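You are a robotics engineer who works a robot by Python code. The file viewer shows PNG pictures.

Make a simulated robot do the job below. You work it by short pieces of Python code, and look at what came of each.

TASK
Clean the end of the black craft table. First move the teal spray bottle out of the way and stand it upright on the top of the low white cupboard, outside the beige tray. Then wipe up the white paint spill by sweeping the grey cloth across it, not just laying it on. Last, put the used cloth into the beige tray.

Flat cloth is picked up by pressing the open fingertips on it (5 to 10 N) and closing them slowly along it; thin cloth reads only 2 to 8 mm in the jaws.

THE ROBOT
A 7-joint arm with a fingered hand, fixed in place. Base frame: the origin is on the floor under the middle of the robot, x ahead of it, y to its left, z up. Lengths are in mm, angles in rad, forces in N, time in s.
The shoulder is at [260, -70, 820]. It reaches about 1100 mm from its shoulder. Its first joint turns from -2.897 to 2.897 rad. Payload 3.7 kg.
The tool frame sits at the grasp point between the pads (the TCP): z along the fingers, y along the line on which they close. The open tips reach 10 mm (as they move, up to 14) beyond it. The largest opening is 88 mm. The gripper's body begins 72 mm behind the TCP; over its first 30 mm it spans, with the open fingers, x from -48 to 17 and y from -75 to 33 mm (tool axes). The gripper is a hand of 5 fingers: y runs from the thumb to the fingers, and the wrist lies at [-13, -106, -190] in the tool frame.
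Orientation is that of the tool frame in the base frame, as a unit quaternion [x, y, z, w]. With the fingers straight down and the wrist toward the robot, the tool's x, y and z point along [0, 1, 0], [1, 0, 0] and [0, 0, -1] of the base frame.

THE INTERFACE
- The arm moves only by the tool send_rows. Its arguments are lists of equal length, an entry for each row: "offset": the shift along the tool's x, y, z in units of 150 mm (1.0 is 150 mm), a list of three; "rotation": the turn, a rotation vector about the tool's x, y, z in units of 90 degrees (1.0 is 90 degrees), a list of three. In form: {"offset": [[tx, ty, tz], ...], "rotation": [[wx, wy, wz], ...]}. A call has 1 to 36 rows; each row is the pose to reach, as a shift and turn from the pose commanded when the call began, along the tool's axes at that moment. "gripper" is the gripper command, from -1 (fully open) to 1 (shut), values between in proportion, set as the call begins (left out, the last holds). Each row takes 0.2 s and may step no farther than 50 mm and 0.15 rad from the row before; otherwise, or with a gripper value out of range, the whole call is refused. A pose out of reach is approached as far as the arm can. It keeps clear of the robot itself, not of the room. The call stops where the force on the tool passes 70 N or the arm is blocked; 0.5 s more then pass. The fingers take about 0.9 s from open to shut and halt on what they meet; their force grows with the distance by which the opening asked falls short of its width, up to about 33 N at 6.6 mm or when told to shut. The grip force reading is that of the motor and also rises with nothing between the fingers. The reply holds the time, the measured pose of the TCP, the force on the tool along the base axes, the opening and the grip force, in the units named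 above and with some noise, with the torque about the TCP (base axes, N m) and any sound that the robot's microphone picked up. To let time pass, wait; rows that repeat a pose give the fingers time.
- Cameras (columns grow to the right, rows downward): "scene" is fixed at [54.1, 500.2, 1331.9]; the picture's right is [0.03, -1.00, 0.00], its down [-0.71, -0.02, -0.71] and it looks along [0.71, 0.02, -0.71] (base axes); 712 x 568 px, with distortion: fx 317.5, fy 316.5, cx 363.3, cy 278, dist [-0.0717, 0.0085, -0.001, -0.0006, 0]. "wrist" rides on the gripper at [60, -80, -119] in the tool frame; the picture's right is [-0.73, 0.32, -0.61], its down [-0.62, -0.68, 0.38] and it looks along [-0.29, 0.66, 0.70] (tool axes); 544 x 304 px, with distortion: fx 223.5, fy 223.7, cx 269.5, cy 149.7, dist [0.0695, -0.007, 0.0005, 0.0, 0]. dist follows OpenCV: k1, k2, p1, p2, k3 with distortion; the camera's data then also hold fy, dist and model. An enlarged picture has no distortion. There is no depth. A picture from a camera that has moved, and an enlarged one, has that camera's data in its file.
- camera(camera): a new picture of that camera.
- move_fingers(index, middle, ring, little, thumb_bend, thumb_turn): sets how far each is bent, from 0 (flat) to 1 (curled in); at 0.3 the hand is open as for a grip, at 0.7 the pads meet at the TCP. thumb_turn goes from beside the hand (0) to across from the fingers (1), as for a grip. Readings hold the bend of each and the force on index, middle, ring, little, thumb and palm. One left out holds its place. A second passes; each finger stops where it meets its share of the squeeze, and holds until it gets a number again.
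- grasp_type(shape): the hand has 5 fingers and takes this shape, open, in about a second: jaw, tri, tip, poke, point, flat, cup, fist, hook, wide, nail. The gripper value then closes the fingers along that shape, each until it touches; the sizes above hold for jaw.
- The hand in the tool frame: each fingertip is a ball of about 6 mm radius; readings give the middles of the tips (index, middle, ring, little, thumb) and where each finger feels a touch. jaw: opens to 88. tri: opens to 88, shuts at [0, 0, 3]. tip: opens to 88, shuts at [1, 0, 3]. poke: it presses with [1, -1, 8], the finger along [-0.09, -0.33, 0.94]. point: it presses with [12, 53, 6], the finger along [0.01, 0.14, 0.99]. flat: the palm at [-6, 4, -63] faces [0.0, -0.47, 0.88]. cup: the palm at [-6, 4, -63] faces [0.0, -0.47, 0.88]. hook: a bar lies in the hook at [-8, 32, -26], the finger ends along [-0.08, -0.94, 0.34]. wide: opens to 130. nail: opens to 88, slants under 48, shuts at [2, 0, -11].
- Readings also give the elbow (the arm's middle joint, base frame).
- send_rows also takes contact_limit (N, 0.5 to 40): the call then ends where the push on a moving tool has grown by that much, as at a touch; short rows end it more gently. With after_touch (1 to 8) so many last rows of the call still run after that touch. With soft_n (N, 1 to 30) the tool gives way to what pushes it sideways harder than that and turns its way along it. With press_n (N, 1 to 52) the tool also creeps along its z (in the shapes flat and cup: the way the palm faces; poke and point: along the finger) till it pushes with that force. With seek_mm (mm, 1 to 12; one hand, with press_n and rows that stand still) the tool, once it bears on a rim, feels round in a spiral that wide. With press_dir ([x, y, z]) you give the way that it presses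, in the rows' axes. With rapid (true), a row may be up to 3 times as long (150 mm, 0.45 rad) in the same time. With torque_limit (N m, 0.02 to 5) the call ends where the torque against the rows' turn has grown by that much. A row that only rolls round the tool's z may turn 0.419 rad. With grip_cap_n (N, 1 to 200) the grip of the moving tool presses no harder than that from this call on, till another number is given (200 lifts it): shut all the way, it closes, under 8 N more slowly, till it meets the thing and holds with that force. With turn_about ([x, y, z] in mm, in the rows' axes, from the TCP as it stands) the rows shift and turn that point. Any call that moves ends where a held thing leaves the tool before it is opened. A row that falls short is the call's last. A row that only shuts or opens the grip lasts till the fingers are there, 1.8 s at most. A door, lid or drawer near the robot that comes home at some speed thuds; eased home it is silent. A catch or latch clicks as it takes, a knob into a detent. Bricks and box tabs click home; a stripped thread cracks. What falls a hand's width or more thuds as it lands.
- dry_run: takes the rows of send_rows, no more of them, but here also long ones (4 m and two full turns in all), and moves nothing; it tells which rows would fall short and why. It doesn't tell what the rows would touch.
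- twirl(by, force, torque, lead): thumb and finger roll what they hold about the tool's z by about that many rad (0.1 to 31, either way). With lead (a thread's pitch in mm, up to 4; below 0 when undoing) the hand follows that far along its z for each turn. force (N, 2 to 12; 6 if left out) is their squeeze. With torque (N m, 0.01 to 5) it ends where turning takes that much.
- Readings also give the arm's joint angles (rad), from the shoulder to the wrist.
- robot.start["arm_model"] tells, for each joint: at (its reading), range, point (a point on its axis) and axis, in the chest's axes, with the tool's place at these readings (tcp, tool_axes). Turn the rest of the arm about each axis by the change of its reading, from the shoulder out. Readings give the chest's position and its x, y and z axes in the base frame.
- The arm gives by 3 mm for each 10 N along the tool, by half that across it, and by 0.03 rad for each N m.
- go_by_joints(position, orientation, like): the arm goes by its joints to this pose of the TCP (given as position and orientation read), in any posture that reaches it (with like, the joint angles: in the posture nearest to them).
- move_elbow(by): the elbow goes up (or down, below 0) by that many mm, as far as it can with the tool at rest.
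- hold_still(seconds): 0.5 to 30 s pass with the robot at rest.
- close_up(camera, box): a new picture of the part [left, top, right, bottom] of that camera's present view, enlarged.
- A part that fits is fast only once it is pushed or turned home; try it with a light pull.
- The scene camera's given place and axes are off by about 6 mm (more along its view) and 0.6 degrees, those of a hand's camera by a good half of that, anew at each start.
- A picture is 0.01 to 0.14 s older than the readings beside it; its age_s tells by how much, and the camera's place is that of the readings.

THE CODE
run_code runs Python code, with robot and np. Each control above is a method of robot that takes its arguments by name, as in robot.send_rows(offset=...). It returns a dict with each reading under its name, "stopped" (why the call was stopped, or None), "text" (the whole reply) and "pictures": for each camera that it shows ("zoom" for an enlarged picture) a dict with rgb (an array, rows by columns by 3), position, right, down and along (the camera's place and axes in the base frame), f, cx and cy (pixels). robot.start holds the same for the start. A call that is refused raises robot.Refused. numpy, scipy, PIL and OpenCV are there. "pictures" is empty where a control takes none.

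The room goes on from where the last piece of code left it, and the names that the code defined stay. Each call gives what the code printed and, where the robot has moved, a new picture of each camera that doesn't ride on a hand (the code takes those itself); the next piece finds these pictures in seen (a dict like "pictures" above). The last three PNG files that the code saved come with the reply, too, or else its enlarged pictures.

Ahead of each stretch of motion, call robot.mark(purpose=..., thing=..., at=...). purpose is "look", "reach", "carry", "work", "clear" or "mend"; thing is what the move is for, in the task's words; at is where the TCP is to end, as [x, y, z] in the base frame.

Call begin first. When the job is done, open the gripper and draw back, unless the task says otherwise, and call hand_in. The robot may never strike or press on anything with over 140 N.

Request:
begin()

```text
The code runs in /workdir/runs/start0.
time: 0.0
position: [539.3, -8.2, 1077.4]
orientation: [0.707, 0.707, 0.0, 0.001]
force: [0.4, 0.2, -0.3]
wrist_torque: [0.0, 0.0, -0.03]
width: 87.7
grip_force: 0.1
shape: jaw
bend: [0.3, 0.3, 0.3, 0.3, 0.3, 0.97]
finger forces: [0.0, 0.0, 0.1, 0.0, 0.0, 0.0]
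fingertips: [[5.1, 49.0, 2.4], [-9.7, 49.6, 3.0], [-22.6, 50.0, -0.4], [-35.9, 47.8, -16.5], [-0.4, -49.8, 0.9]]
joint angles: [-0.049, -0.62, 0.103, 2.183, -0.038, 0.935, 0.164]
elbow: [23.0, -79.3, 1224.8]
chest position: [260.2, -0.3, 819.9]
chest axes: [[1.0, 0.0004, -0.0006], [-0.0004, 1.0, 0.0003], [0.0006, -0.0003, 1.0]]
at 0 s; pictures: scene
```

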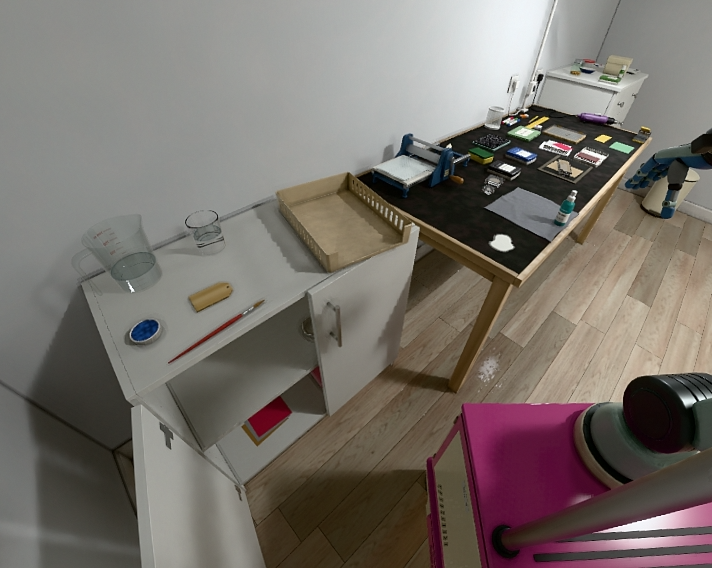

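```python
import json
print(robot.start.keys())
print({k:v for k,v in robot.start.items() if k not in ('pictures','text')})
p=robot.start['pictures']['scene']
print({k:v for k,v in p.items() if k!='rgb'})
from PIL import Image
z1=robot.close_up(camera='scene',box=[470,160,610,280])
Image.fromarray(z1['pictures']['zoom']['rgb']).save('z1.png')
print({k:v for k,v in z1['pictures']['zoom'].items() if k!='rgb'}, z1['pictures']['zoom']['rgb'].shape)
z2=robot.close_up(camera='scene',box=[160,140,440,360])
Image.fromarray(z2['pictures']['zoom']['rgb']).save('z2.png')
w=robot.camera(camera='wrist')
Image.fromarray(w['pictures']['wrist']['rgb']).save('w.png')
print({k:v for k,v in w['pictures']['wrist'].items() if k!='rgb'})
```

```text
dict_keys(['stopped', 'text', 'time', 'position', 'orientation', 'force', 'wrist_torque', 'width', 'grip_force', 'shape', 'bend', 'finger forces', 'fingertips', 'joint angles', 'elbow', 'chest position', 'chest axes', 'pictures', 'arm_model'])
{'stopped': None, 'time': 0.0, 'position': [539.3, -8.2, 1077.4], 'orientation': [0.707, 0.707, 0.0, 0.001], 'force': [0.4, 0.2, -0.3], 'wrist_torque': [0.0, 0.0, -0.03], 'width': 87.7, 'grip_force': 0.1, 'shape': 'jaw', 'bend': [0.3, 0.3, 0.3, 0.3, 0.3, 0.97], 'finger forces': [0.0, 0.0, 0.1, 0.0, 0.0, 0.0], 'fingertips': [[5.1, 49.0, 2.4], [-9.7, 49.6, 3.0], [-22.6, 50.0, -0.4], [-35.9, 47.8, -16.5], [-0.4, -49.8, 0.9]], 'joint angles': [-0.049, -0.62, 0.103, 2.183, -0.038, 0.935, 0.164], 'elbow': [23.0, -79.3, 1224.8], 'chest position': [260.2, -0.3, 819.9], 'chest axes': [[1.0, 0.0004, -0.0006], [-0.0004, 1.0, 0.0003], [0.0006, -0.0003, 1.0]], 'arm_model': {'at': [-0.048, -0.61977, 0.10332, 2.18358, -0.03892, 0.93567, 0.16441], 'range': [[-2.86234, 2.86234], [-1.46608, 2.05949], [-2.56563, 2.56563], [0.03491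, 2.56563], [-2.86234, 2.86234], [-2.00713, 2.00713], [-3.00197, 3.00197]], 'point': [[-0.4, -69.8, -159.5], [-0.5, -69.8, 0.5], [-81.7, -73.7, 114.4], [-237.6, -76.8, 404.2], [-107.0, -56.8, 446.7], [171.8, -19.7, 448.1], [214.0, -19.7, 392.2]], 'axis': [[0.0006, -0.0003, -1.0], [-0.048, 0.9988, -0.0003], [-0.5806, -0.0277, 0.8137], [-0.1315, 0.9895, -0.0602], [0.9912, 0.132, 0.005], [-0.1309, 0.9864, -0.099], [0.6025, -0.0002, -0.7981]], 'slides': [False, False, False, False, False, False, False], 'tcp': [277.9, -7.1, 258.3], 'tool_axes': [[-0.0003, 1.0, -0.0004], [1.0, 0.0003, 0.0009], [0.0009, -0.0004, -1.0]]}}
{'position': array([  54.1,  500.2, 1331.9]), 'right': array([ 0.0336, -0.9994,  0.    ]), 'down': array([-0.7079, -0.0238, -0.7059]), 'along': array([ 0.7055,  0.0237, -0.7083]), 'f': 317.5, 'cx': 363.3, 'cy': 278.0, 'fy': 316.5, 'dist': array([-0.0717,  0.0085, -0.001 , -0.0006,  0.    ]), 'model': 'radial', 'age_s': 0.121}
{'position': array([  54.1,  500.2, 1331.9]), 'right': array([ 0.0336, -0.9994,  0.    ]), 'down': array([-0.7079, -0.0238, -0.7059]), 'along': array([ 0.7055,  0.0237, -0.7083]), 'f': 1426.1, 'cx': -471.7, 'cy': 560.4, 'age_s': 0.121} (571, 712, 3)
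{'position': array([ 460.5,   50.8, 1196.1]), 'right': array([ 0.3233, -0.726 ,  0.607 ]), 'down': array([-0.6816, -0.6236, -0.3828]), 'along': array([ 0.6564, -0.2899, -0.6964]), 'f': 223.5, 'cx': 269.5, 'cy': 149.7, 'fy': 223.7, 'dist': array([ 0.0695, -0.007 ,  0.0005,  0.    ,  0.    ]), 'model': 'radial', 'age_s': 0.045}
at 0 s; pictures: z1.png, z2.png, w.png
```

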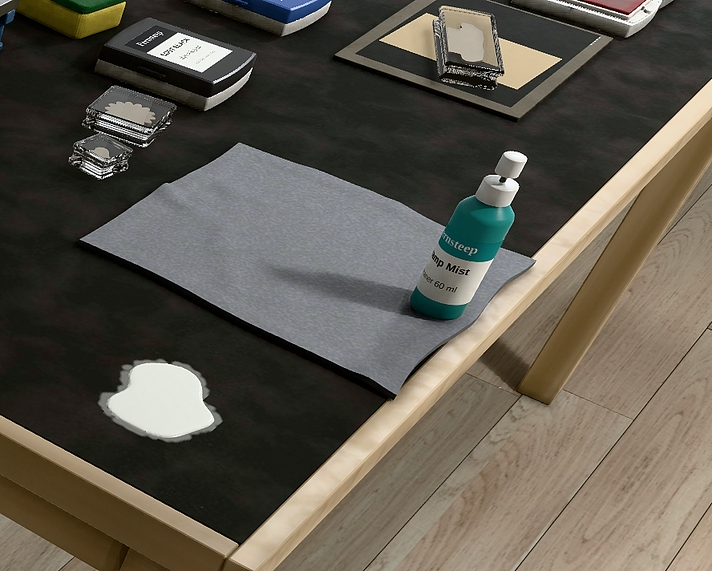

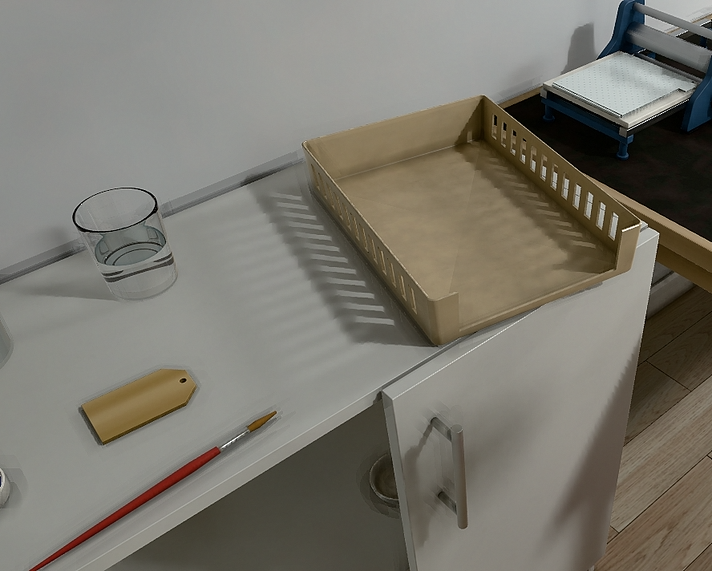

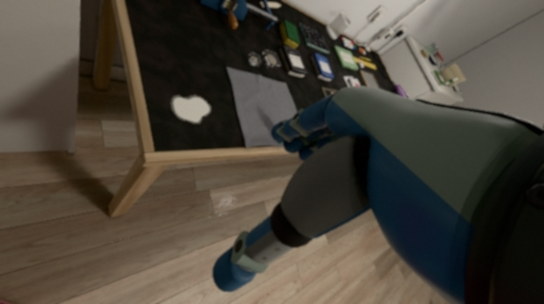

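```python
import cv2
from scipy.spatial.transform import Rotation as Rot
np.set_printoptions(precision=3,suppress=True)
def ray(c,u,v):
    fx=c['f']; fy=c.get('fy',fx)
    if 'dist' in c and c['dist'] is not None:
        K=np.array([[fx,0,c['cx']],[0,fy,c['cy']],[0,0,1.]])
        x,y=cv2.undistortPointsIter(np.array([[[u,v]]],float),K,np.array(c['dist'],float),None,None,(3,100,1e-9))[0,0]
    else:
        x=(u-c['cx'])/fx;y=(v-c['cy'])/fy
    d=np.array(c['along'])+x*np.array(c['right'])+y*np.array(c['down'])
    return np.array(c['position'],float),d/np.linalg.norm(d)
def onz(c,u,v,z):
    o,d=ray(c,u,v);return o+d*(z-o[2])/d[2]
def tri(*obs):
    A=np.zeros((3,3));b=np.zeros(3);rs=[]
    for c,u,v in obs:
        o,d=ray(c,u,v);M=np.eye(3)-np.outer(d,d);A+=M;b+=M@o;rs.append((o,M))
    P=np.linalg.solve(A,b)
    return P,[round(float(np.linalg.norm(M@(P-o))),1) for o,M in rs]
def proj(c,P):
    P=np.array(P,float)-c['position']
    x=P@c['right']/(P@c['along']);y=P@c['down']/(P@c['along'])
    if 'dist' in c and c['dist'] is not None:
        k1,k2,p1,p2,k3=c['dist'];r2=x*x+y*y
        s=1+k1*r2+k2*r2*r2+k3*r2**3
        x,y=x*s+2*p1*x*y+p2*(r2+2*x*x),y*s+p1*(r2+2*y*y)+2*p2*x*y
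    return np.array([c['cx']+c['f']*x,c['cy']+c.get('fy',c['f'])*y])
def zoom(cam,box,name):
    r=robot.close_up(camera=cam,box=box)['pictures']['zoom']
    Image.fromarray(r['rgb']).save(name);return r
Z1=z1['pictures']['zoom'];Z2=z2['pictures']['zoom'];W0=w['pictures']['wrist'];S0=p
WZ1=zoom('wrist',[120,40,340,200],'wz1.png')
WZ2=zoom('wrist',[0,0,220,230],'wz2.png')
Z3=zoom('scene',[380,190,560,400],'z3.png')
print(WZ1['rgb'].shape,WZ2['rgb'].shape,Z3['rgb'].shape)
```

```text
(307, 544, 3) (307, 544, 3) (571, 712, 3)
at 0 s; pictures: wz1.png, wz2.png, z3.png
```

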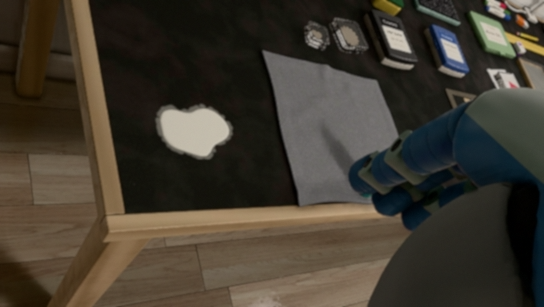

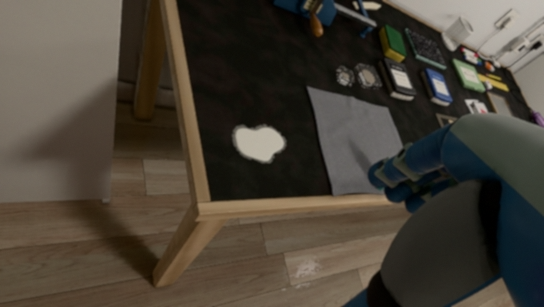

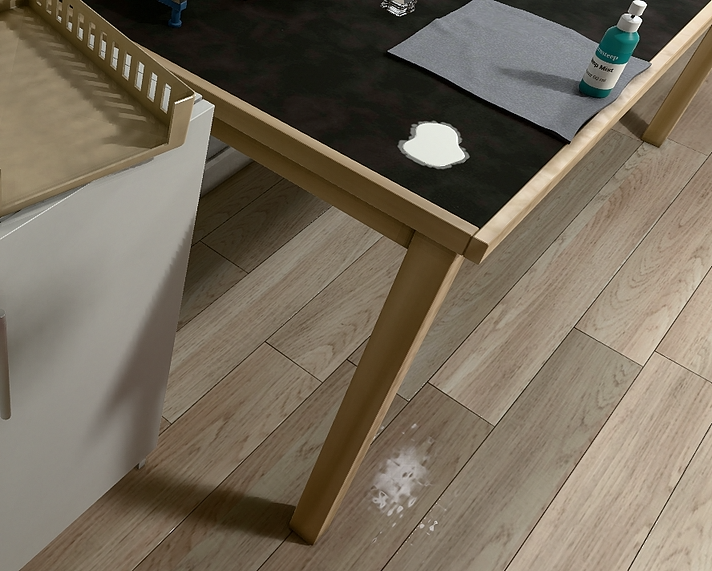

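```python
for n,a,b in [('corner',(240,543),(125,213)),('clothL',(80,240),(262,50)),('clothN',(395,395),(299,205)),('clothF',(240,143),(377,80)),('spill',(160,400),(194,131)),('stamp',(101,150),(316,35))]:
    print(n,tri((Z1,*a),(WZ1,*b)))
print('leg foot',tri((Z3,313,545),(WZ2,160,288)), onz(Z3,313,545,0), onz(WZ2,160,288,0))
print('floor spot',tri((Z3,402,477),(WZ2,305,268)))
print('cup foot', onz(Z3,140,468,0), onz(WZ2,106,202,0))
Z4=zoom('scene',[545,180,590,235],'z4.png')
Z5=zoom('scene',[60,170,340,420],'z5.png')
Z6=zoom('scene',[100,280,420,568],'z6.png')
```

```text
corner (array([691.365,  85.573, 721.116]), [0.7, 0.7])
clothL (array([1040.752,  102.501,  723.721]), [8.7, 8.7])
clothN (array([870.107, -84.52 , 701.217]), [1.9, 1.9])
clothF (array([1239.701,  -91.108,  706.404]), [13.0, 13.0])
spill (array([840.109,  92.842, 716.376]), [2.1, 2.1])
stamp (array([1166.944,   56.456,  732.218]), [8.6, 8.6])
leg foot (array([ 726.921,   72.149, -122.66 ]), [7.6, 7.6]) [675.802 112.476   0.   ] [696.859  65.652   0.   ]
floor spot (array([ 2311.554, -1183.769, -2646.381]), [14.9, 14.9])
cup foot [807.466 394.953   0.   ] [829.389 364.368   0.   ]
at 0 s; pictures: z4.png, z5.png, z6.png
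```

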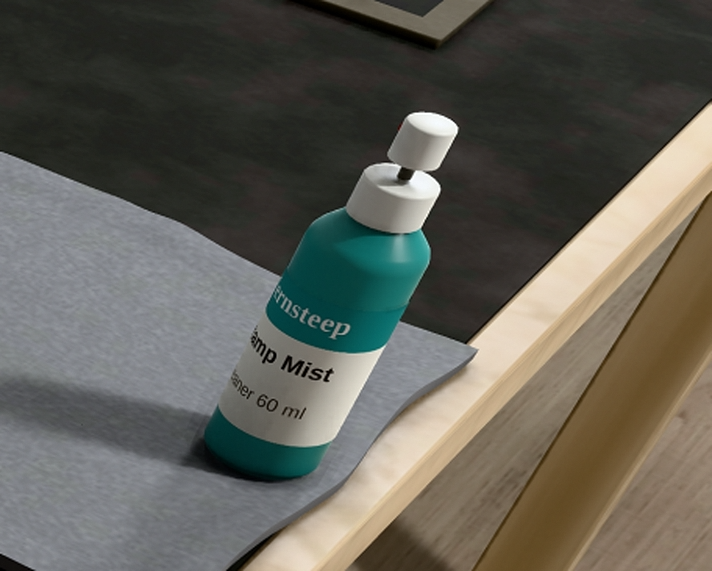

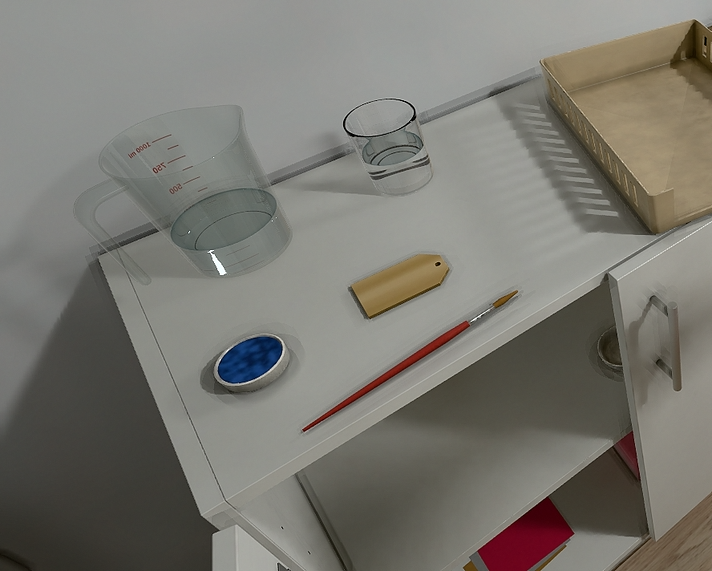

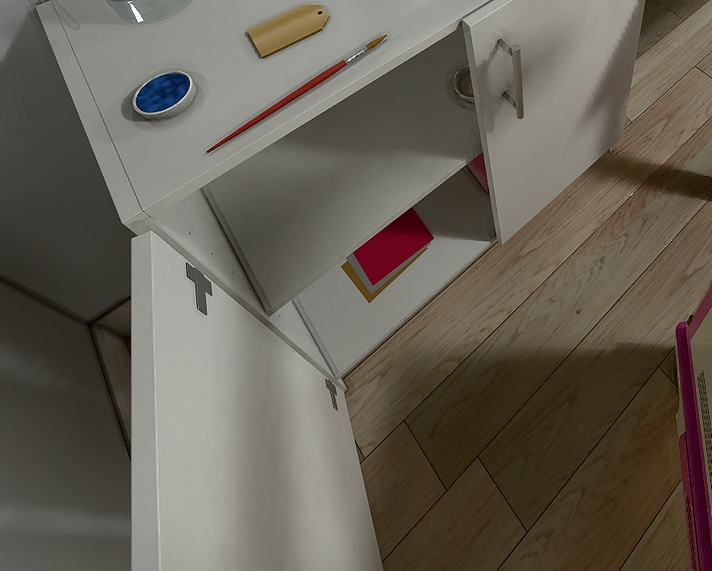

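```python
Z7=zoom('scene',[610,130,712,235],'z7.png')
R0=Rot.from_quat(robot.start['orientation']).as_matrix();P0=np.array(robot.start['position'])
im=Z7['rgb'].copy()
for t in robot.start['fingertips']:
    q=proj(Z7,P0+R0@np.array(t));print(q);cv2.circle(im,tuple(int(round(a)) for a in q),3,(255,0,0),-1)
Image.fromarray(im).save('z7.png')
Z8=zoom('scene',[370,320,500,420],'z8.png')
WZ3=zoom('wrist',[50,130,180,230],'wz3.png')
```

```text
[255.857 272.539]
[295.658 273.921]
[338.27  264.974]
[414.175 224.862]
[477.844 416.561]
at 0 s; pictures: z7.png, z8.png, wz3.png
```

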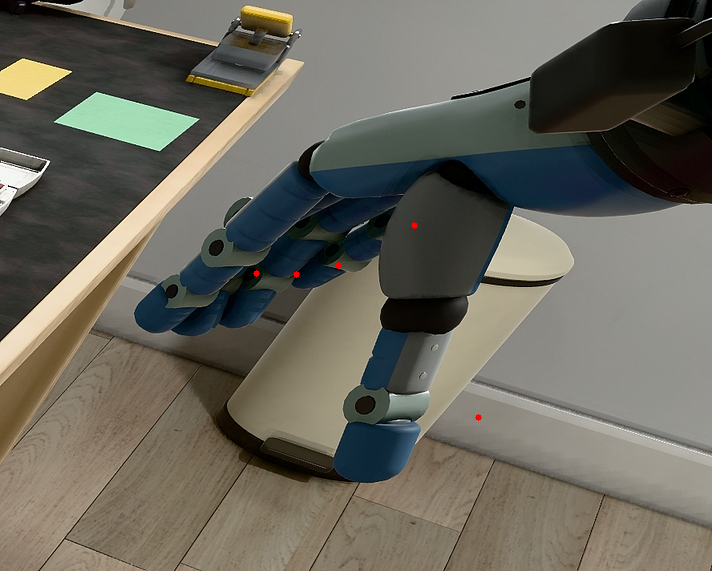

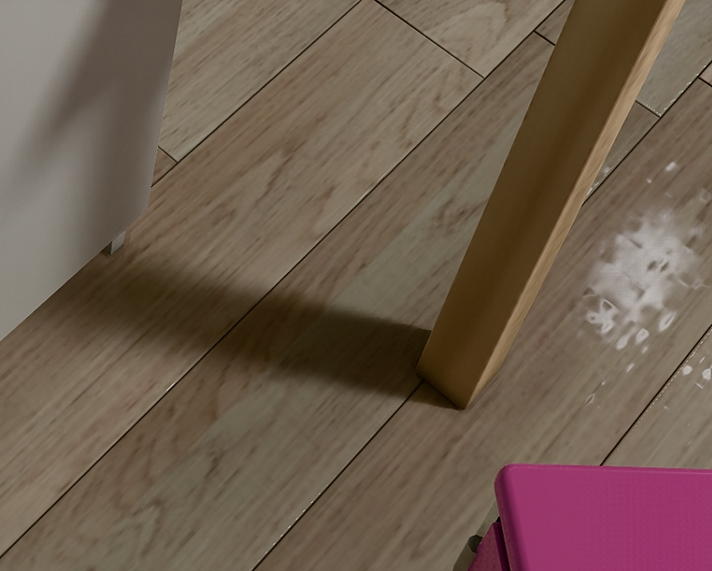

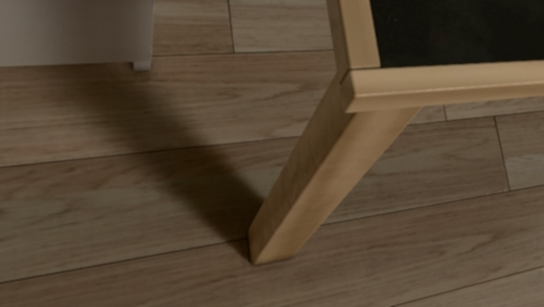

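```python
from scipy.optimize import least_squares
print(Z7['f'],Z8['f'],WZ3['f'],WZ1['f'])
def adj(c,x):
    c=dict(c);R=Rot.from_rotvec(x[3:6]).as_matrix()
    c['position']=np.array(c['position'])+x[:3]
    for k in('right','down','along'):c[k]=R@np.array(c[k])
    return c
tips=[P0+R0@np.array(t) for t in robot.start['fingertips']]
known=[(Z7,(158,311),tips[0]),(Z7,(197,315),tips[1]),(Z7,(240,308),tips[2]),(Z7,(372,455),tips[4])]
floor=[((Z8,178,163),(WZ3,233,52)),((Z8,535,32),(WZ3,495,116)),((Z8,660,115),(WZ3,510,190)),((Z8,483,78),(WZ3,447,121)),((Z8,465,408),(WZ3,252,264)),((Z8,417,373),(WZ3,248,231))]
table=[((Z1,240,543),(WZ1,125,213)),((Z1,80,241),(WZ1,262,50)),((Z1,240,143),(WZ1,377,80)),((Z1,160,400),(WZ1,194,131))]
def res(x):
    xs,xw,h=x[:6],x[6:12],x[12]
    r=list(xs[:3]/6)+list(xs[3:]/0.0105)+list(xw[:3]/3.5)+list(xw[3:]/0.006)
    for c,uv,P in known:
        r+=list((proj(adj(c,xs),P)-uv)/6)
    for lst,z in((floor,0),(table,h)):
        for a,b in lst:
            P=onz(adj(a[0],xs),a[1],a[2],z)
            r+=list((proj(adj(b[0],xw),P)-b[1:])/2.0)
    return np.array(r)
s=least_squares(res,np.r_[np.zeros(12),720],x_scale=[1,1,1,.001,.001,.001]*2+[1])
print(s.x[:3],np.degrees(s.x[3:6]),s.x[6:9],np.degrees(s.x[9:12]),s.x[12]);print(s.fun)
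print(np.sqrt(np.diag(np.linalg.inv(s.jac.T@s.jac))))
im=W0['rgb'].copy()
for t in tips:
    q=proj(W0,t);print(q);cv2.circle(im,tuple(int(round(a)) for a in q),2,(255,0,0),-1)
Image.fromarray(im).resize((1088,608)).save('w.png')
```

```text
1517.9 1684.4 699.5 435.4
[-6.685 -4.774  8.52 ] [-0.949 -0.463 -0.537] [-0.814 -1.997 -4.518] [-0.06   0.218 -0.31 ] 761.1203433287227
[-1.114 -0.796  1.42  -1.577 -0.77  -0.892 -0.232 -0.571 -1.291 -0.173
  0.635 -0.902  0.865  0.454  0.642  0.077  0.151 -0.102 -0.883  0.07
  0.283  0.227 -0.898  0.392  0.086 -0.317 -0.937 -0.662  1.312 -0.428
 -0.166  0.296 -0.508  0.07   0.71   1.31  -0.013  1.156 -0.281 -0.868]
[4.128 4.365 3.453 0.005 0.004 0.005 2.685 3.058 2.594 0.005 0.005 0.005
 3.162]
[277.992 140.981]
[290.303 151.927]
[303.743 159.515]
[328.654 164.519]
[231.069 270.232]
at 0 s; pictures: w.png
```

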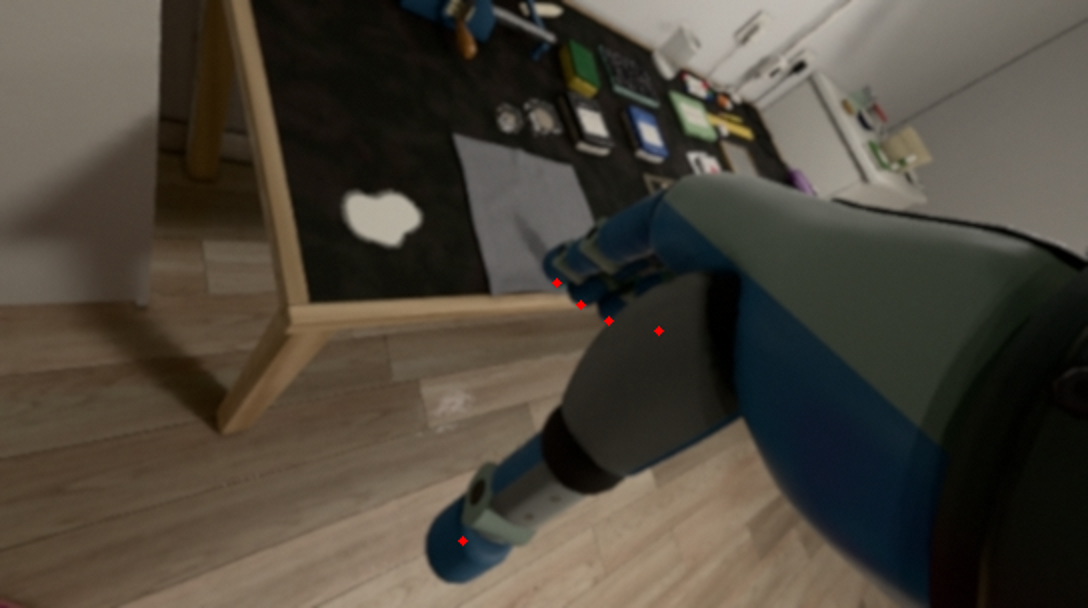

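```python
XS=s.x[:6].copy();XW=s.x[6:12].copy();H=s.x[12]
A=lambda c:adj(c,XS)
for n,a in [('corner',(240,543)),('edge_end',(0,415)),('edge_front',(712,82)),('clothL',(80,240)),('clothN',(395,395)),('clothF',(240,143)),('clothR',(535,260)),('spill',(160,400)),('sp1',(98,400)),('sp2',(222,422)),('sp3',(165,360)),('sp4',(180,442)),('sp5',(122,366)),('stamp',(101,165))]:
    print(n,onz(A(Z1),*a,H))
# bottle
b0=onz(A(Z4),264,445,H+3);print('bottle base',b0)
for n,uv in [('bl',(204,436)),('br',(324,458)),('front',(258,479))]:print(n,onz(A(Z4),*uv,H+3))
def height(c,uv,xy):
    o,d=ray(c,*uv);t=((np.array(xy[:2])-o[:2])@d[:2])/(d[:2]@d[:2]);P=o+t*d;return P,np.linalg.norm(P[:2]-xy[:2])
for n,uv in [('top',(433,124)),('collar top',(402,180)),('collar bot',(385,215)),('shoulder',(368,250))]:print(n,height(A(Z4),uv,b0))
# cupboard
f=onz(A(Z8),113,254,0);print('foot',f, onz(adj(WZ3,XW),133,70,0),onz(adj(WZ3,XW),151,70,0))
print('door bottom corner',tri((A(Z8),148,210),(adj(WZ3,XW),152,62)))
print('left foot',onz(A(Z6),345,390,0))
```

```text
corner [665.757  78.884 761.12 ]
edge_end [780.824 196.592 761.12 ]
edge_front [1291.457 -552.456  761.12 ]
clothL [995.929  90.756 761.12 ]
clothN [814.112 -73.046 761.12 ]
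clothF [1154.099  -82.312  761.12 ]
clothR [ 985.546 -247.605  761.12 ]
spill [801.491  86.766 761.12 ]
sp1 [799.61  128.108 761.12 ]
sp2 [780.087  52.805 761.12 ]
sp3 [846.082  70.414 761.12 ]
sp4 [758.41   86.529 761.12 ]
sp5 [837.853 101.932 761.12 ]
stamp [1110.815   44.894  761.12 ]
bottle base [ 918.088 -144.482  764.12 ]
bl [ 922.392 -126.551  764.12 ]
br [ 911.487 -161.275  764.12 ]
front [ 898.356 -134.089  764.12 ]
top (array([ 919.401, -142.688,  879.571]), np.float64(2.2225033998246935))
collar top (array([ 919.405, -142.682,  860.62 ]), np.float64(2.230362114628973))
collar bot (array([ 919.064, -143.15 ,  848.717]), np.float64(1.650939782167123))
shoulder (array([ 918.716, -143.626,  836.611]), np.float64(1.061570730483424))
foot [818.13  359.876   0.   ] [816.071 363.215   0.   ] [828.822 348.842   0.   ]
door bottom corner (array([814.013, 336.124,  79.731]), [0.9, 0.9])
left foot [276.576 907.652   0.   ]
at 0 s; pictures: none, as the robot has not moved
```

```python
Z9=zoom('scene',[265,160,435,300],'z9.png')
Z10=zoom('scene',[110,370,280,510],'z10.png')
Z11=zoom('scene',[290,280,420,430],'z11.png')
```

```text
at 0 s; pictures: z9.png, z10.png, z11.png
```

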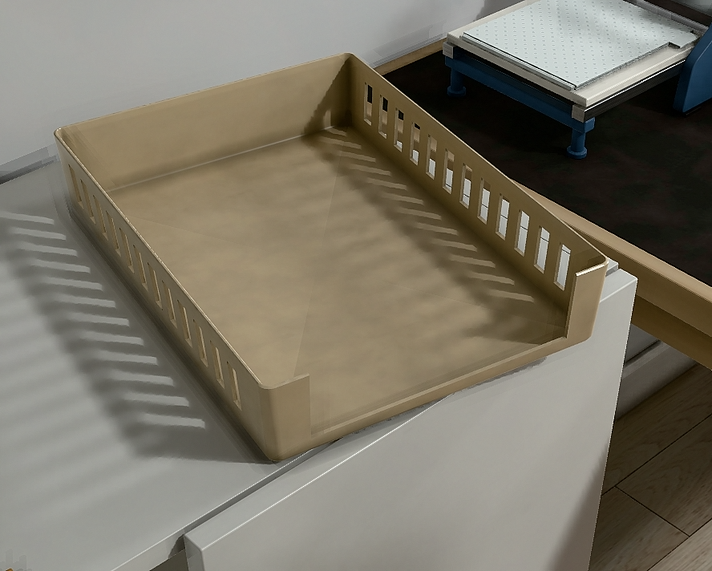

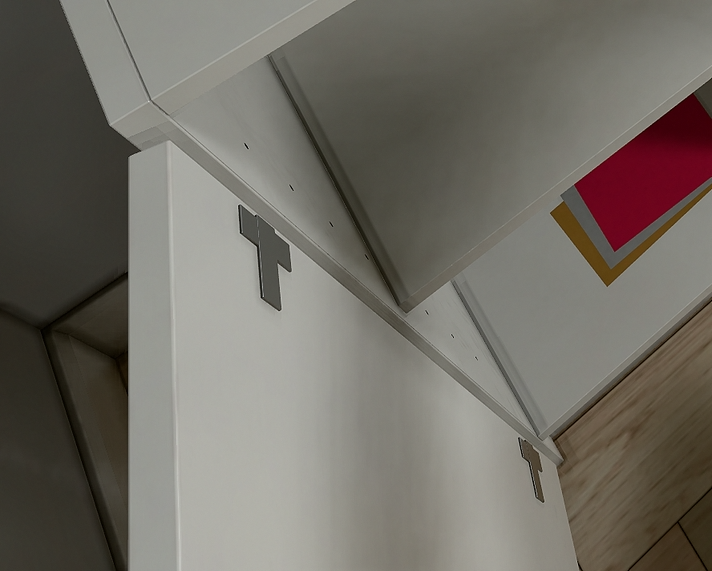

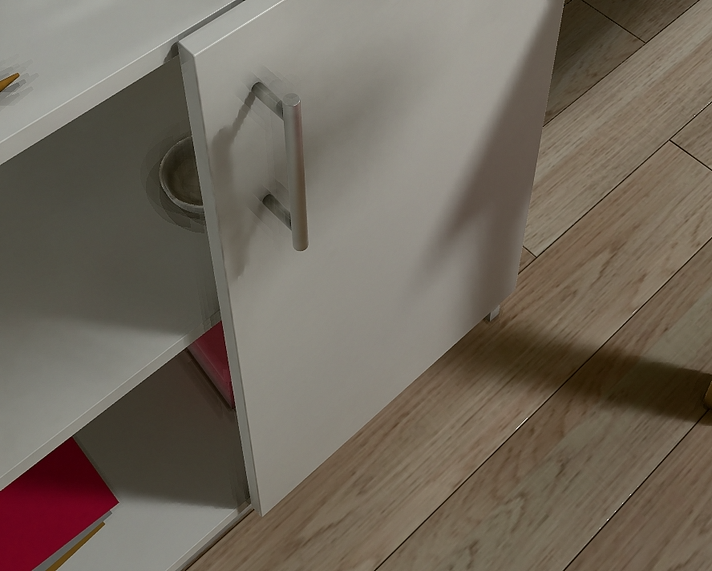

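```python
print('R corner',height(A(Z9),(617,263),np.array([830,348.])))
print('door top',height(A(Z9),(637,277),np.array([814,336.])))
fl=onz(A(Z10),565,461,0);print(fl,height(A(Z10),(152,100),fl))
fl=onz(A(Z10),556,468,0);print(fl,height(A(Z10),(110,125),fl))
for HC in (700,730,760):
    print(HC,'R',onz(A(Z9),617,263,HC),'Lin',onz(A(Z10),152,100,HC),'Lout',onz(A(Z10),110,125,HC))
```

```text
R corner (array([830.881, 352.84 , 798.739]), np.float64(4.919225595767683))
door top (array([814.749, 339.69 , 798.183]), np.float64(3.764961581871016))
[277.008 901.462   0.   ] (array([278.572, 900.569, 801.914]), np.float64(1.8005423908969351))
[271.103 908.571   0.   ] (array([264.961, 911.78 , 804.283]), np.float64(6.929854936892366))
700 R [973.693 326.849 700.   ] Lin [322.319 977.244 700.   ] Lout [307.276 992.764 700.   ]
730 R [930.302 334.746 730.   ] Lin [309.441 954.673 730.   ] Lout [295.103 969.466 730.   ]
760 R [886.911 342.643 760.   ] Lin [296.563 932.103 760.   ] Lout [282.93  946.169 760.   ]
at 0 s; pictures: none, as the robot has not moved
```

```python
HC=800
for n,c,uv in [('glass base',Z5,(402,178)),('jug',Z5,(238,240)),('tag1',Z5,(452,268)),('tag2',Z5,(360,303)),('brush tip',Z5,(520,291)),('brush end',Z5,(303,431)),('dish',Z5,(252,368)),('backL',Z5,(98,257)),('frontL',Z5,(200,517)),('back mid',Z5,(480,102)),('front mid',Z5,(605,270)),('trayFL',Z9,(275,461)),('trayFR',Z9,(585,340)),('trayBRin',Z9,(350,125)),('trayBLin',Z9,(105,192))]:
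    print(n,onz(A(c),*uv,HC))
fl=onz(A(Z9),275,461,HC);print(height(A(Z9),(266,388),fl))
for n,uv in [('FL',(266,388)),('FR',(607,262)),('BR',(351,53)),('BL',(55,131))]:print(n,onz(A(Z9),*uv,865))
def topview(c,z,x0,x1,y0,y1,sc=1.0):
    xs=np.arange(x1,x0,-1/sc);ys=np.arange(y1,y0,-1/sc)
    X,Y=np.meshgrid(xs,ys,indexing='ij');P=np.stack([X,Y,np.full_like(X,z)],-1)-c['position']
    d=P@c['along'];x=P@c['right']/d;y=P@c['down']/d
    if 'dist' in c:
        k1,k2,p1,p2,k3=c['dist'];r2=x*x+y*y;s_=1+k1*r2+k2*r2*r2
        x,y=x*s_+2*p1*x*y+p2*(r2+2*x*x),y*s_+p1*(r2+2*y*y)+2*p2*x*y
    u=c['cx']+c['f']*x;v=c['cy']+c.get('fy',c['f'])*y
    u[d<1]=-10
    im=cv2.remap(np.ascontiguousarray(c['rgb']),u.astype('f4'),v.astype('f4'),cv2.INTER_LINEAR)
    st=100 if sc<1.5 else 50
    for gx in range(int(np.ceil(x0/st)*st),int(x1),st):
        r=int((x1-gx)*sc);cv2.line(im,(0,r),(im.shape[1],r),(255,255,0),1);cv2.putText(im,str(gx),(2,r-2),0,.4,(255,60,60),1)
    for gy in range(int(np.ceil(y0/st)*st),int(y1),st):
        r=int((y1-gy)*sc);cv2.line(im,(r,0),(r,im.shape[0]),(255,255,0),1);cv2.putText(im,str(gy),(r+2,12),0,.4,(255,60,60),1)
    return im
Image.fromarray(topview(A(S0),800,200,1200,200,1300,0.8)).save('t1.png')
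Image.fromarray(topview(A(S0),761,600,1400,-400,500,1)).save('t2.png')
print(robot.start['arm_model'])
```

```text
glass base [697.041 912.607 800.   ]
jug [ 578.769 1056.1    800.   ]
tag1 [545.135 801.004 800.   ]
tag2 [491.681 880.418 800.   ]
brush tip [514.667 718.505 800.   ]
brush end [343.607 869.541 800.   ]
dish [407.77  949.113 800.   ]
backL [ 546.132 1193.69   800.   ]
frontL [265.311 915.319 800.   ]
back mid [873.905 864.649 800.   ]
front mid [548.832 632.849 800.   ]
trayFL [608.851 582.801 800.   ]
trayFR [736.882 383.464 800.   ]
trayBRin [1019.37   560.558  800.   ]
trayBLin [905.514 745.054 800.   ]
(array([608.567, 584.591, 858.823]), np.float64(1.8125247044758463))
FL [601.37  583.447 865.   ]
FR [735.85  376.675 865.   ]
BR [1017.396  558.568  865.   ]
BL [882.066 767.181 865.   ]
{'at': [-0.048, -0.61977, 0.10332, 2.18358, -0.03892, 0.93567, 0.16441], 'range': [[-2.86234, 2.86234], [-1.46608, 2.05949], [-2.56563, 2.56563], [0.03491, 2.56563], [-2.86234, 2.86234], [-2.00713, 2.00713], [-3.00197, 3.00197]], 'point': [[-0.4, -69.8, -159.5], [-0.5, -69.8, 0.5], [-81.7, -73.7, 114.4], [-237.6, -76.8, 404.2], [-107.0, -56.8, 446.7], [171.8, -19.7, 448.1], [214.0, -19.7, 392.2]], 'axis': [[0.0006, -0.0003, -1.0], [-0.048, 0.9988, -0.0003], [-0.5806, -0.0277, 0.8137], [-0.1315, 0.9895, -0.0602], [0.9912, 0.132, 0.005], [-0.1309, 0.9864, -0.099], [0.6025, -0.0002, -0.7981]], 'slides': [False, False, False, False, False, False, False], 'tcp': [277.9, -7.1, 258.3], 'tool_axes': [[-0.0003, 1.0, -0.0004], [1.0, 0.0003, 0.0009], [0.0009, -0.0004, -1.0]]}
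at 0 s; pictures: t1.png, t2.png
```

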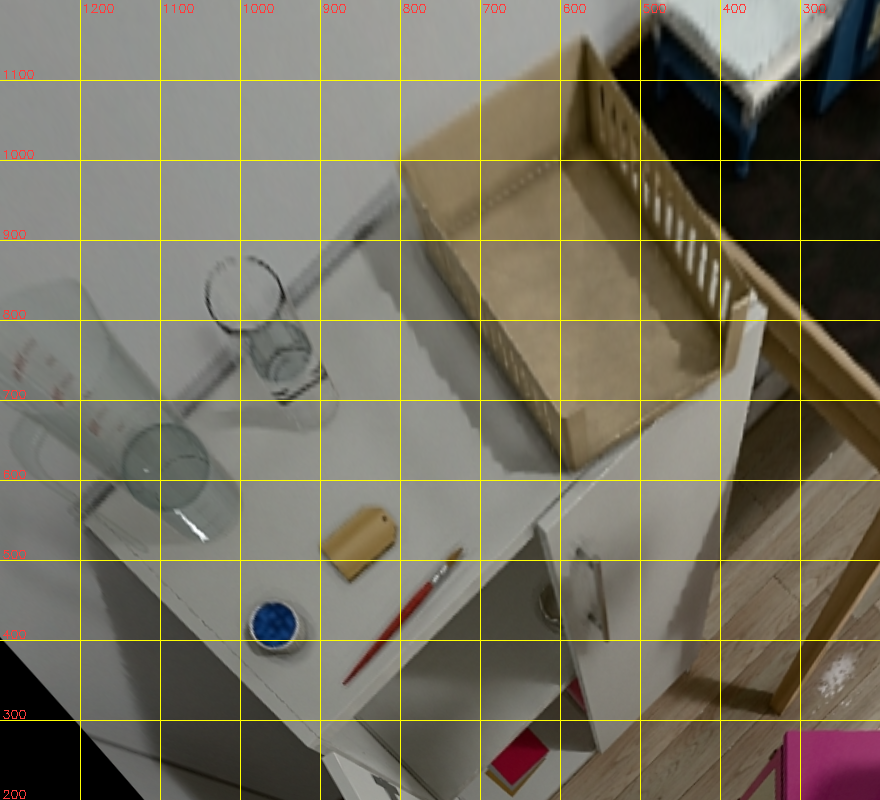

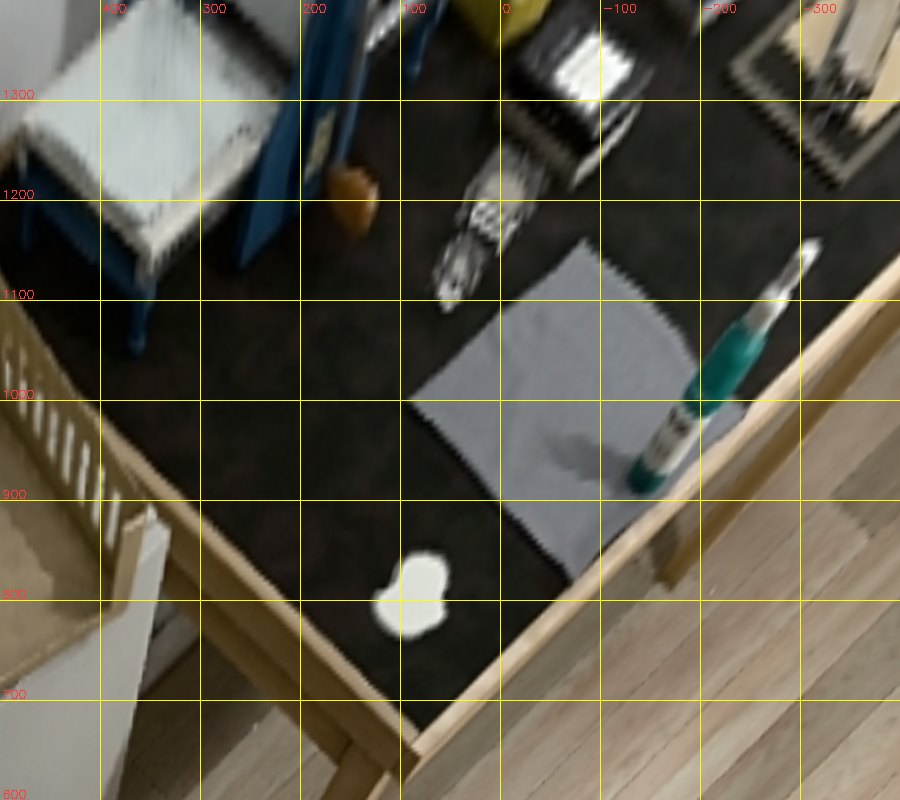

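```python
from scipy.interpolate import CubicSpline, PchipInterpolator
from scipy.spatial.transform import RotationSpline, Slerp
AM=robot.start['arm_model'];CH=np.array(robot.start['chest position'])
def fk(q):
    T=np.eye(4);pts=[]
    for i in range(7):
        a=np.array(AM['axis'][i]);a/=np.linalg.norm(a);pt=np.array(AM['point'][i])+CH
        pts.append(T[:3,:3]@pt+T[:3,3])
        R=Rot.from_rotvec(a*(q[i]-AM['at'][i])).as_matrix();M=np.eye(4);M[:3,:3]=R;M[:3,3]=pt-R@pt;T=T@M
    return T[:3,:3]@(np.array(AM['tcp'])+CH)+T[:3,3],T[:3,:3]@np.array(AM['tool_axes']).T,pts
def ik(P,R,q0):
    lo,hi=np.array(AM['range']).T
    def f(q):
        p_,r_,_=fk(q);return np.r_[(p_-P),300*Rot.from_matrix(r_@R.T).as_rotvec(),2*(q-q0)]
    s_=least_squares(f,np.clip(q0,lo+1e-3,hi-1e-3),bounds=(lo,hi));return s_.x,np.linalg.norm(s_.fun[:6])
def side(head,pitch):
    h,t=np.radians([head,pitch]);z=np.array([np.cos(h)*np.cos(t),np.sin(h)*np.cos(t),-np.sin(t)]);y=np.array([np.sin(h),-np.cos(h),0])
    return np.c_[np.cross(y,z),y,z]
def down(head,lean=0):
    h=np.radians(head);y=np.array([np.cos(h),np.sin(h),0]);z=np.array([0,0,-1.]);R=np.c_[np.cross(y,z),y,z]
    return R@Rot.from_rotvec([-np.radians(lean),0,0]).as_matrix()
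def path(wps,v=40,wv=0.12,ramp=2.0,n=None):
    # wps: list of (P,R); smooth path, rows at most v mm / wv rad apart, eased ends
    Ps=np.array([w_[0] for w_ in wps],float);Rs=Rot.from_matrix(np.array([w_[1] for w_ in wps]))
    d=[max(np.linalg.norm(Ps[i+1]-Ps[i])/v,(Rs[i+1]*Rs[i].inv()).magnitude()/wv,1e-3) for i in range(len(Ps)-1)]
    t=np.r_[0,np.cumsum(d)]
    fp=CubicSpline(t,Ps,bc_type='natural') if len(Ps)>2 else (lambda u:Ps[0]+np.outer(u/t[-1],Ps[1]-Ps[0]))
    fr=Slerp(t,Rs)
    u=np.linspace(0,t[-1],1500);pp=fp(u);rr=fr(u)
    ds=np.maximum(np.linalg.norm(np.diff(pp,axis=0),axis=1)/v,(rr[1:]*rr[:-1].inv()).magnitude()/wv)+1e-9
    S=np.r_[0,np.cumsum(ds)]
    N=n or int(np.ceil(S[-1]+ramp))
    k=np.arange(N)+.5;sp=np.minimum(1,np.minimum(k,N-k)/ramp);c=np.cumsum(sp);c=c/c[-1]*S[-1]
    uu=np.clip(np.interp(c,S,u),0,t[-1])
    return list(zip(fp(uu),fr(uu).as_matrix()))
def torows(poses,base):
    Pb,Rb=base
    return dict(offset=[(Rb.T@(P-Pb)/150).tolist() for P,R in poses],rotation=[(Rot.from_matrix(Rb.T@R).as_rotvec()/(np.pi/2)).tolist() for P,R in poses])
def meas(r):return np.array(r['position']),Rot.from_quat(r['orientation']).as_matrix()
def show(r):print({k:r.get(k) for k in('stopped','time','position','orientation','force','wrist_torque','width','grip_force','finger forces','joint angles','elbow')})
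CUR=meas(robot.start);LAST=robot.start
def go(poses,**kw):
    global CUR,LAST
    r=robot.send_rows(**torows(poses,CUR),**kw);LAST=r
    if r['stopped'] or 'press_n' in kw or 'soft_n' in kw: CUR=meas(r)
    else: CUR=(np.array(poses[-1][0]),np.array(poses[-1][1]))
    show(r);return r
B=np.array([918,-144,818.])
for head in (10,25,40):
    Rg=side(head,25);pre=B-Rg[:,2]*110
    ps=path([CUR,(pre,Rg)])+path([(pre,Rg),(B,Rg)])
    Rp=side(72,25);PL=np.array([640,740,855.])
    ps2=path([(B,Rg),(B+[-10,5,80],Rg),(np.array([800,330,980.]),side((head+72)/2,25)),(PL+[10,-20,90],Rp),(PL,Rp)])
    q=np.array(robot.start['joint angles']);print('head',head,len(ps),len(ps2))
    for i,(P,R) in enumerate(ps+ps2):
        q,e=ik(P,R,q)
        if i%5==0 or i==len(ps)-1 or i==len(ps+ps2)-1:print(i,P.round(),q.round(2),round(e,1),fk(q)[2][3].round(),fk(q)[2][5].round())
    print(robot.dry_run(**torows(ps,CUR))['text'])
```

```text
head 10 22 31
0 [ 544.  -11. 1074.] [-0.04 -0.62  0.1   2.2  -0.04  0.9   0.18] 0.0 [  24.  -75. 1225.] [ 435.  -24. 1262.]
5 [ 633.  -59. 1006.] [ 0.16 -0.51  0.09  2.4   0.06  0.35  0.44] 0.0 [  72.  -36. 1248.] [ 476.  -71. 1157.]
10 [ 726. -110.  935.] [ 0.44 -0.23  0.32  2.52  0.37 -0.27  0.65] 0.0 [ 205.  -29. 1284.] [ 537.  -90. 1041.]
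15 [ 815. -159.  868.] [ 0.41  0.18  0.39  2.45  0.68 -0.81  0.87] 0.0 [ 375. -103. 1273.] [621. -88. 938.]
20 [ 910. -145.  822.] [ 0.33  0.43  0.38  2.24  0.74 -0.91  0.82] 0.0 [ 481. -130. 1228.] [717. -72. 891.]
21 [ 918. -144.  818.] [ 0.32  0.45  0.38  2.22  0.74 -0.91  0.81] 0.0 [ 489. -131. 1224.] [725. -70. 887.]
25 [ 902. -125.  931.] [ 0.33  0.21  0.39  2.19  0.91 -0.67  0.62] 0.0 [ 391.  -98. 1269.] [ 705.  -62. 1000.]
30 [865.  51. 987.] [ 0.17  0.08  0.52  2.18  1.13 -0.62  0.43] 0.0 [ 334.  -62. 1283.] [ 658.   65. 1056.]
35 [823. 242. 979.] [-0.07  0.19  0.68  2.09  1.28 -0.83  0.32] 0.0 [ 379.  -35. 1272.] [ 618.  221. 1048.]
40 [769. 429. 990.] [-0.33  0.38  0.78  1.87  1.34 -1.02  0.18] 0.0 [ 439.   23. 1243.] [ 570.  372. 1058.]
45 [ 699.  611. 1007.] [-0.6   0.59  0.82  1.56  1.32 -1.08 -0.02] 0.0 [ 475.  116. 1192.] [ 517.  513. 1076.]
50 [643. 734. 894.] [-0.78  0.84  0.78  1.43  1.09 -1.01  0.05] 0.0 [ 500.  209. 1110.] [488. 598. 962.]
52 [640. 740. 855.] [-0.8   0.89  0.76  1.44  1.04 -1.03  0.11] 0.0 [ 504.  224. 1091.] [484. 604. 924.]
every row is in reach
fingertips at the last pose, as now bent (base frame): [[929.0, -190.0, 821.0], [925.0, -192.0, 808.0], [916.0, -194.0, 797.0], [896.0, -195.0, 792.0], [909.0, -93.0, 817.0]]
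head 25 20 31
0 [ 545.  -12. 1073.] [-0.04 -0.61  0.09  2.2  -0.03  0.9   0.17] 0.0 [  25.  -76. 1226.] [ 436.  -26. 1261.]
5 [650. -77. 996.] [-0.   -0.45 -0.1   2.4   0.16  0.3   0.3 ] 0.0 [  95.  -75. 1259.] [ 493. -104. 1144.]
10 [ 761. -145.  914.] [-0.74 -0.13 -0.94  2.48 -0.04 -0.38  0.94] 0.0 [ 257. -118. 1286.] [ 566. -151. 1011.]
15 [ 835. -183.  861.] [-0.51  0.3  -0.85  2.41 -0.19 -0.73  1.63] 0.0 [ 420.  -16. 1257.] [ 630. -162.  929.]
19 [ 918. -144.  818.] [-0.52  0.53 -0.76  2.24 -0.06 -0.72  1.71] 0.0 [ 501.   34. 1208.] [ 712. -123.  887.]
20 [ 917. -144.  828.] [-0.53  0.5  -0.77  2.24 -0.07 -0.7   1.7 ] 0.0 [ 492.   31. 1214.] [ 711. -123.  897.]
25 [887. -64. 975.] [-0.88  0.13 -0.94  2.2   0.11 -0.36  1.32] 0.0 [ 341.  -24. 1279.] [ 680.  -68. 1043.]
30 [849. 127. 985.] [-1.33  0.11 -0.99  2.19  0.76 -0.4   0.78] 0.0 [ 311.   -5. 1281.] [ 646.   91. 1053.]
35 [803. 318. 979.] [-1.56  0.28 -0.94  2.06  1.15 -0.41  0.58] 0.0 [ 295.   83. 1262.] [ 606.  257. 1048.]
40 [ 742.  503. 1000.] [-1.64  0.44 -0.81  1.78  1.63 -0.41  0.19] 0.0 [ 274.  155. 1231.] [ 556.  413. 1068.]
45 [668. 681. 990.] [-1.58  0.62 -0.59  1.45  1.9  -0.43 -0.08] 0.0 [ 280.  228. 1181.] [ 503.  557. 1059.]
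50 [640. 740. 855.] [-1.68  0.88 -0.72  1.44  1.66 -0.29  0.37] 0.0 [ 247.  309. 1095.] [484. 604. 924.]
every row is in reach
fingertips at the last pose, as now bent (base frame): [[941.0, -185.0, 821.0], [937.0, -188.0, 808.0], [929.0, -192.0, 797.0], [910.0, -199.0, 792.0], [897.0, -97.0, 817.0]]
head 40 19 31
0 [ 546.  -12. 1073.] [-0.04 -0.61  0.09  2.2  -0.03  0.9   0.17] 0.0 [  26.  -77. 1226.] [ 437.  -27. 1261.]
5 [665. -91. 989.] [-0.22 -0.41 -0.35  2.37  0.28  0.31  0.1 ] 0.0 [ 118. -117. 1264.] [ 513. -138. 1138.]
10 [ 791. -175.  900.] [-1.42 -0.61 -1.52  2.38  0.38 -0.36  0.14] 0.0 [ 262. -339. 1204.] [ 599. -219.  992.]
15 [ 867. -187.  849.] [-1.73 -0.87 -1.74  2.29  0.33 -0.64  0.19] 0.0 [ 357. -419. 1116.] [ 663. -220.  918.]
18 [ 918. -144.  818.] [-1.94 -0.94 -1.83  2.21  0.34 -0.75  0.17] 0.0 [ 436. -411. 1088.] [ 714. -177.  887.]
20 [ 913. -144.  857.] [-1.9  -0.85 -1.78  2.21  0.42 -0.68  0.17] 0.0 [ 414. -394. 1122.] [ 709. -177.  926.]
25 [879. -26. 983.] [-1.84 -0.51 -1.55  2.19  0.71 -0.48  0.2 ] 0.0 [ 359. -277. 1229.] [ 680.  -81. 1052.]
30 [841. 166. 983.] [-2.26 -0.39 -1.64  2.19  0.89 -0.66  0.25] 0.0 [ 406. -182. 1251.] [ 648.   92. 1051.]
35 [793. 355. 982.] [-2.86 -0.5  -1.81  2.04  1.07 -0.94  0.13] 0.0 [ 493.  -95. 1226.] [ 607.  265. 1050.]
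40 [ 728.  539. 1004.] [-2.86 -0.6  -1.57  1.98  1.13 -0.89 -0.07] 118.2 [ 524. -102. 1205.] [ 565.  298. 1101.]
45 [656. 708. 966.] [-2.86 -0.44 -1.57  2.02  1.18 -0.62 -0.01] 256.6 [ 460.  -84. 1243.] [ 510.  308. 1114.]
49 [640. 740. 855.] [-2.86 -0.73 -1.57  2.13  0.9  -0.7   0.01] 317.6 [ 571. -116. 1167.] [ 556.  277. 1030.]
every row is in reach
fingertips at the last pose, as now bent (base frame): [[951.0, -178.0, 821.0], [948.0, -182.0, 808.0], [942.0, -187.0, 797.0], [925.0, -199.0, 792.0], [885.0, -104.0, 817.0]]
at 0 s; pictures: scene
```

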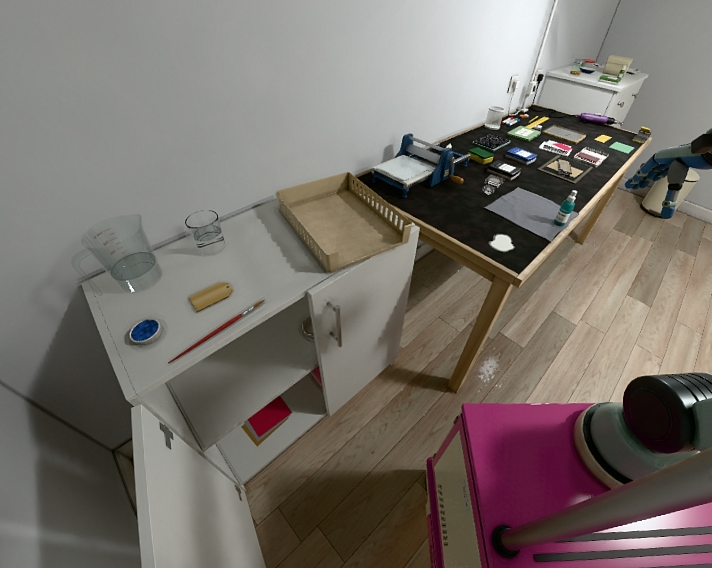

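```python
Rg=side(20,25);pre=B-Rg[:,2]*95
robot.mark(purpose='reach',thing='teal spray bottle',at=B.tolist())
ps=path([CUR,(np.array([745,-160,925.]),Slerp([0,1],Rot.from_matrix([CUR[1],Rg]))(0.78).as_matrix()),(pre,Rg)],v=40,wv=0.11)
print(len(ps))
r=go(ps)
W1=robot.camera(camera='wrist')['pictures']['wrist'];Image.fromarray(W1['rgb']).resize((1088,608)).save('w.png')
print(proj(W1,[918,-144,764]),proj(W1,[918,-144,880]))
```

```text
17
{'stopped': None, 'time': 4.5, 'position': [837.3, -172.6, 857.9], 'orientation': [0.831, 0.147, 0.528, -0.096], 'force': [0.1, 0.1, 0.1], 'wrist_torque': [0.0, -0.01, 0.05], 'width': 88.0, 'grip_force': 0.0, 'finger forces': [0.1, 0.0, 0.0, 0.0, 0.0, 0.0], 'joint angles': [-0.597, 0.305, -0.857, 2.416, 0.026, -0.689, 1.529], 'elbow': [413.0, -5.0, 1256.2]}
[235.382 244.811] [165.386 174.56 ]
at 4 s; pictures: scene, w.png
```

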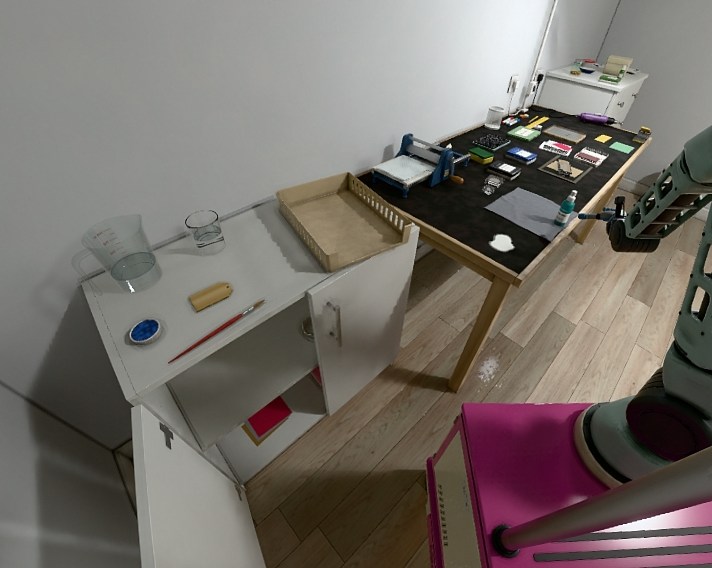

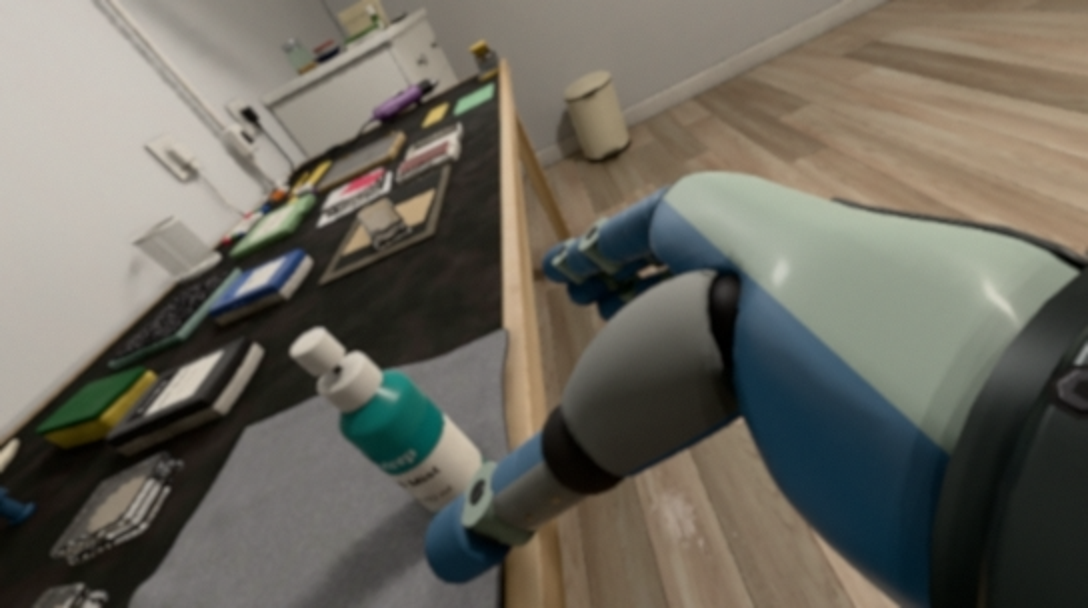

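```python
P1,R1=meas(r);tips1=[P1+R1@np.array(t) for t in r['fingertips']]
WZ4=zoom('wrist',[120,145,280,275],'wz4.png')
Z12=zoom('scene',[545,175,635,247],'z12.png')
WZ5=zoom('wrist',[140,15,330,160],'wz5.png')
print([proj(A(Z12),t) for t in tips1])
```

```text
[array([456.786, 272.116]), array([450.672, 307.489]), array([454.702, 339.164]), array([485.167, 376.973]), array([274.641, 324.483])]
at 4 s; pictures: wz4.png, z12.png, wz5.png
```

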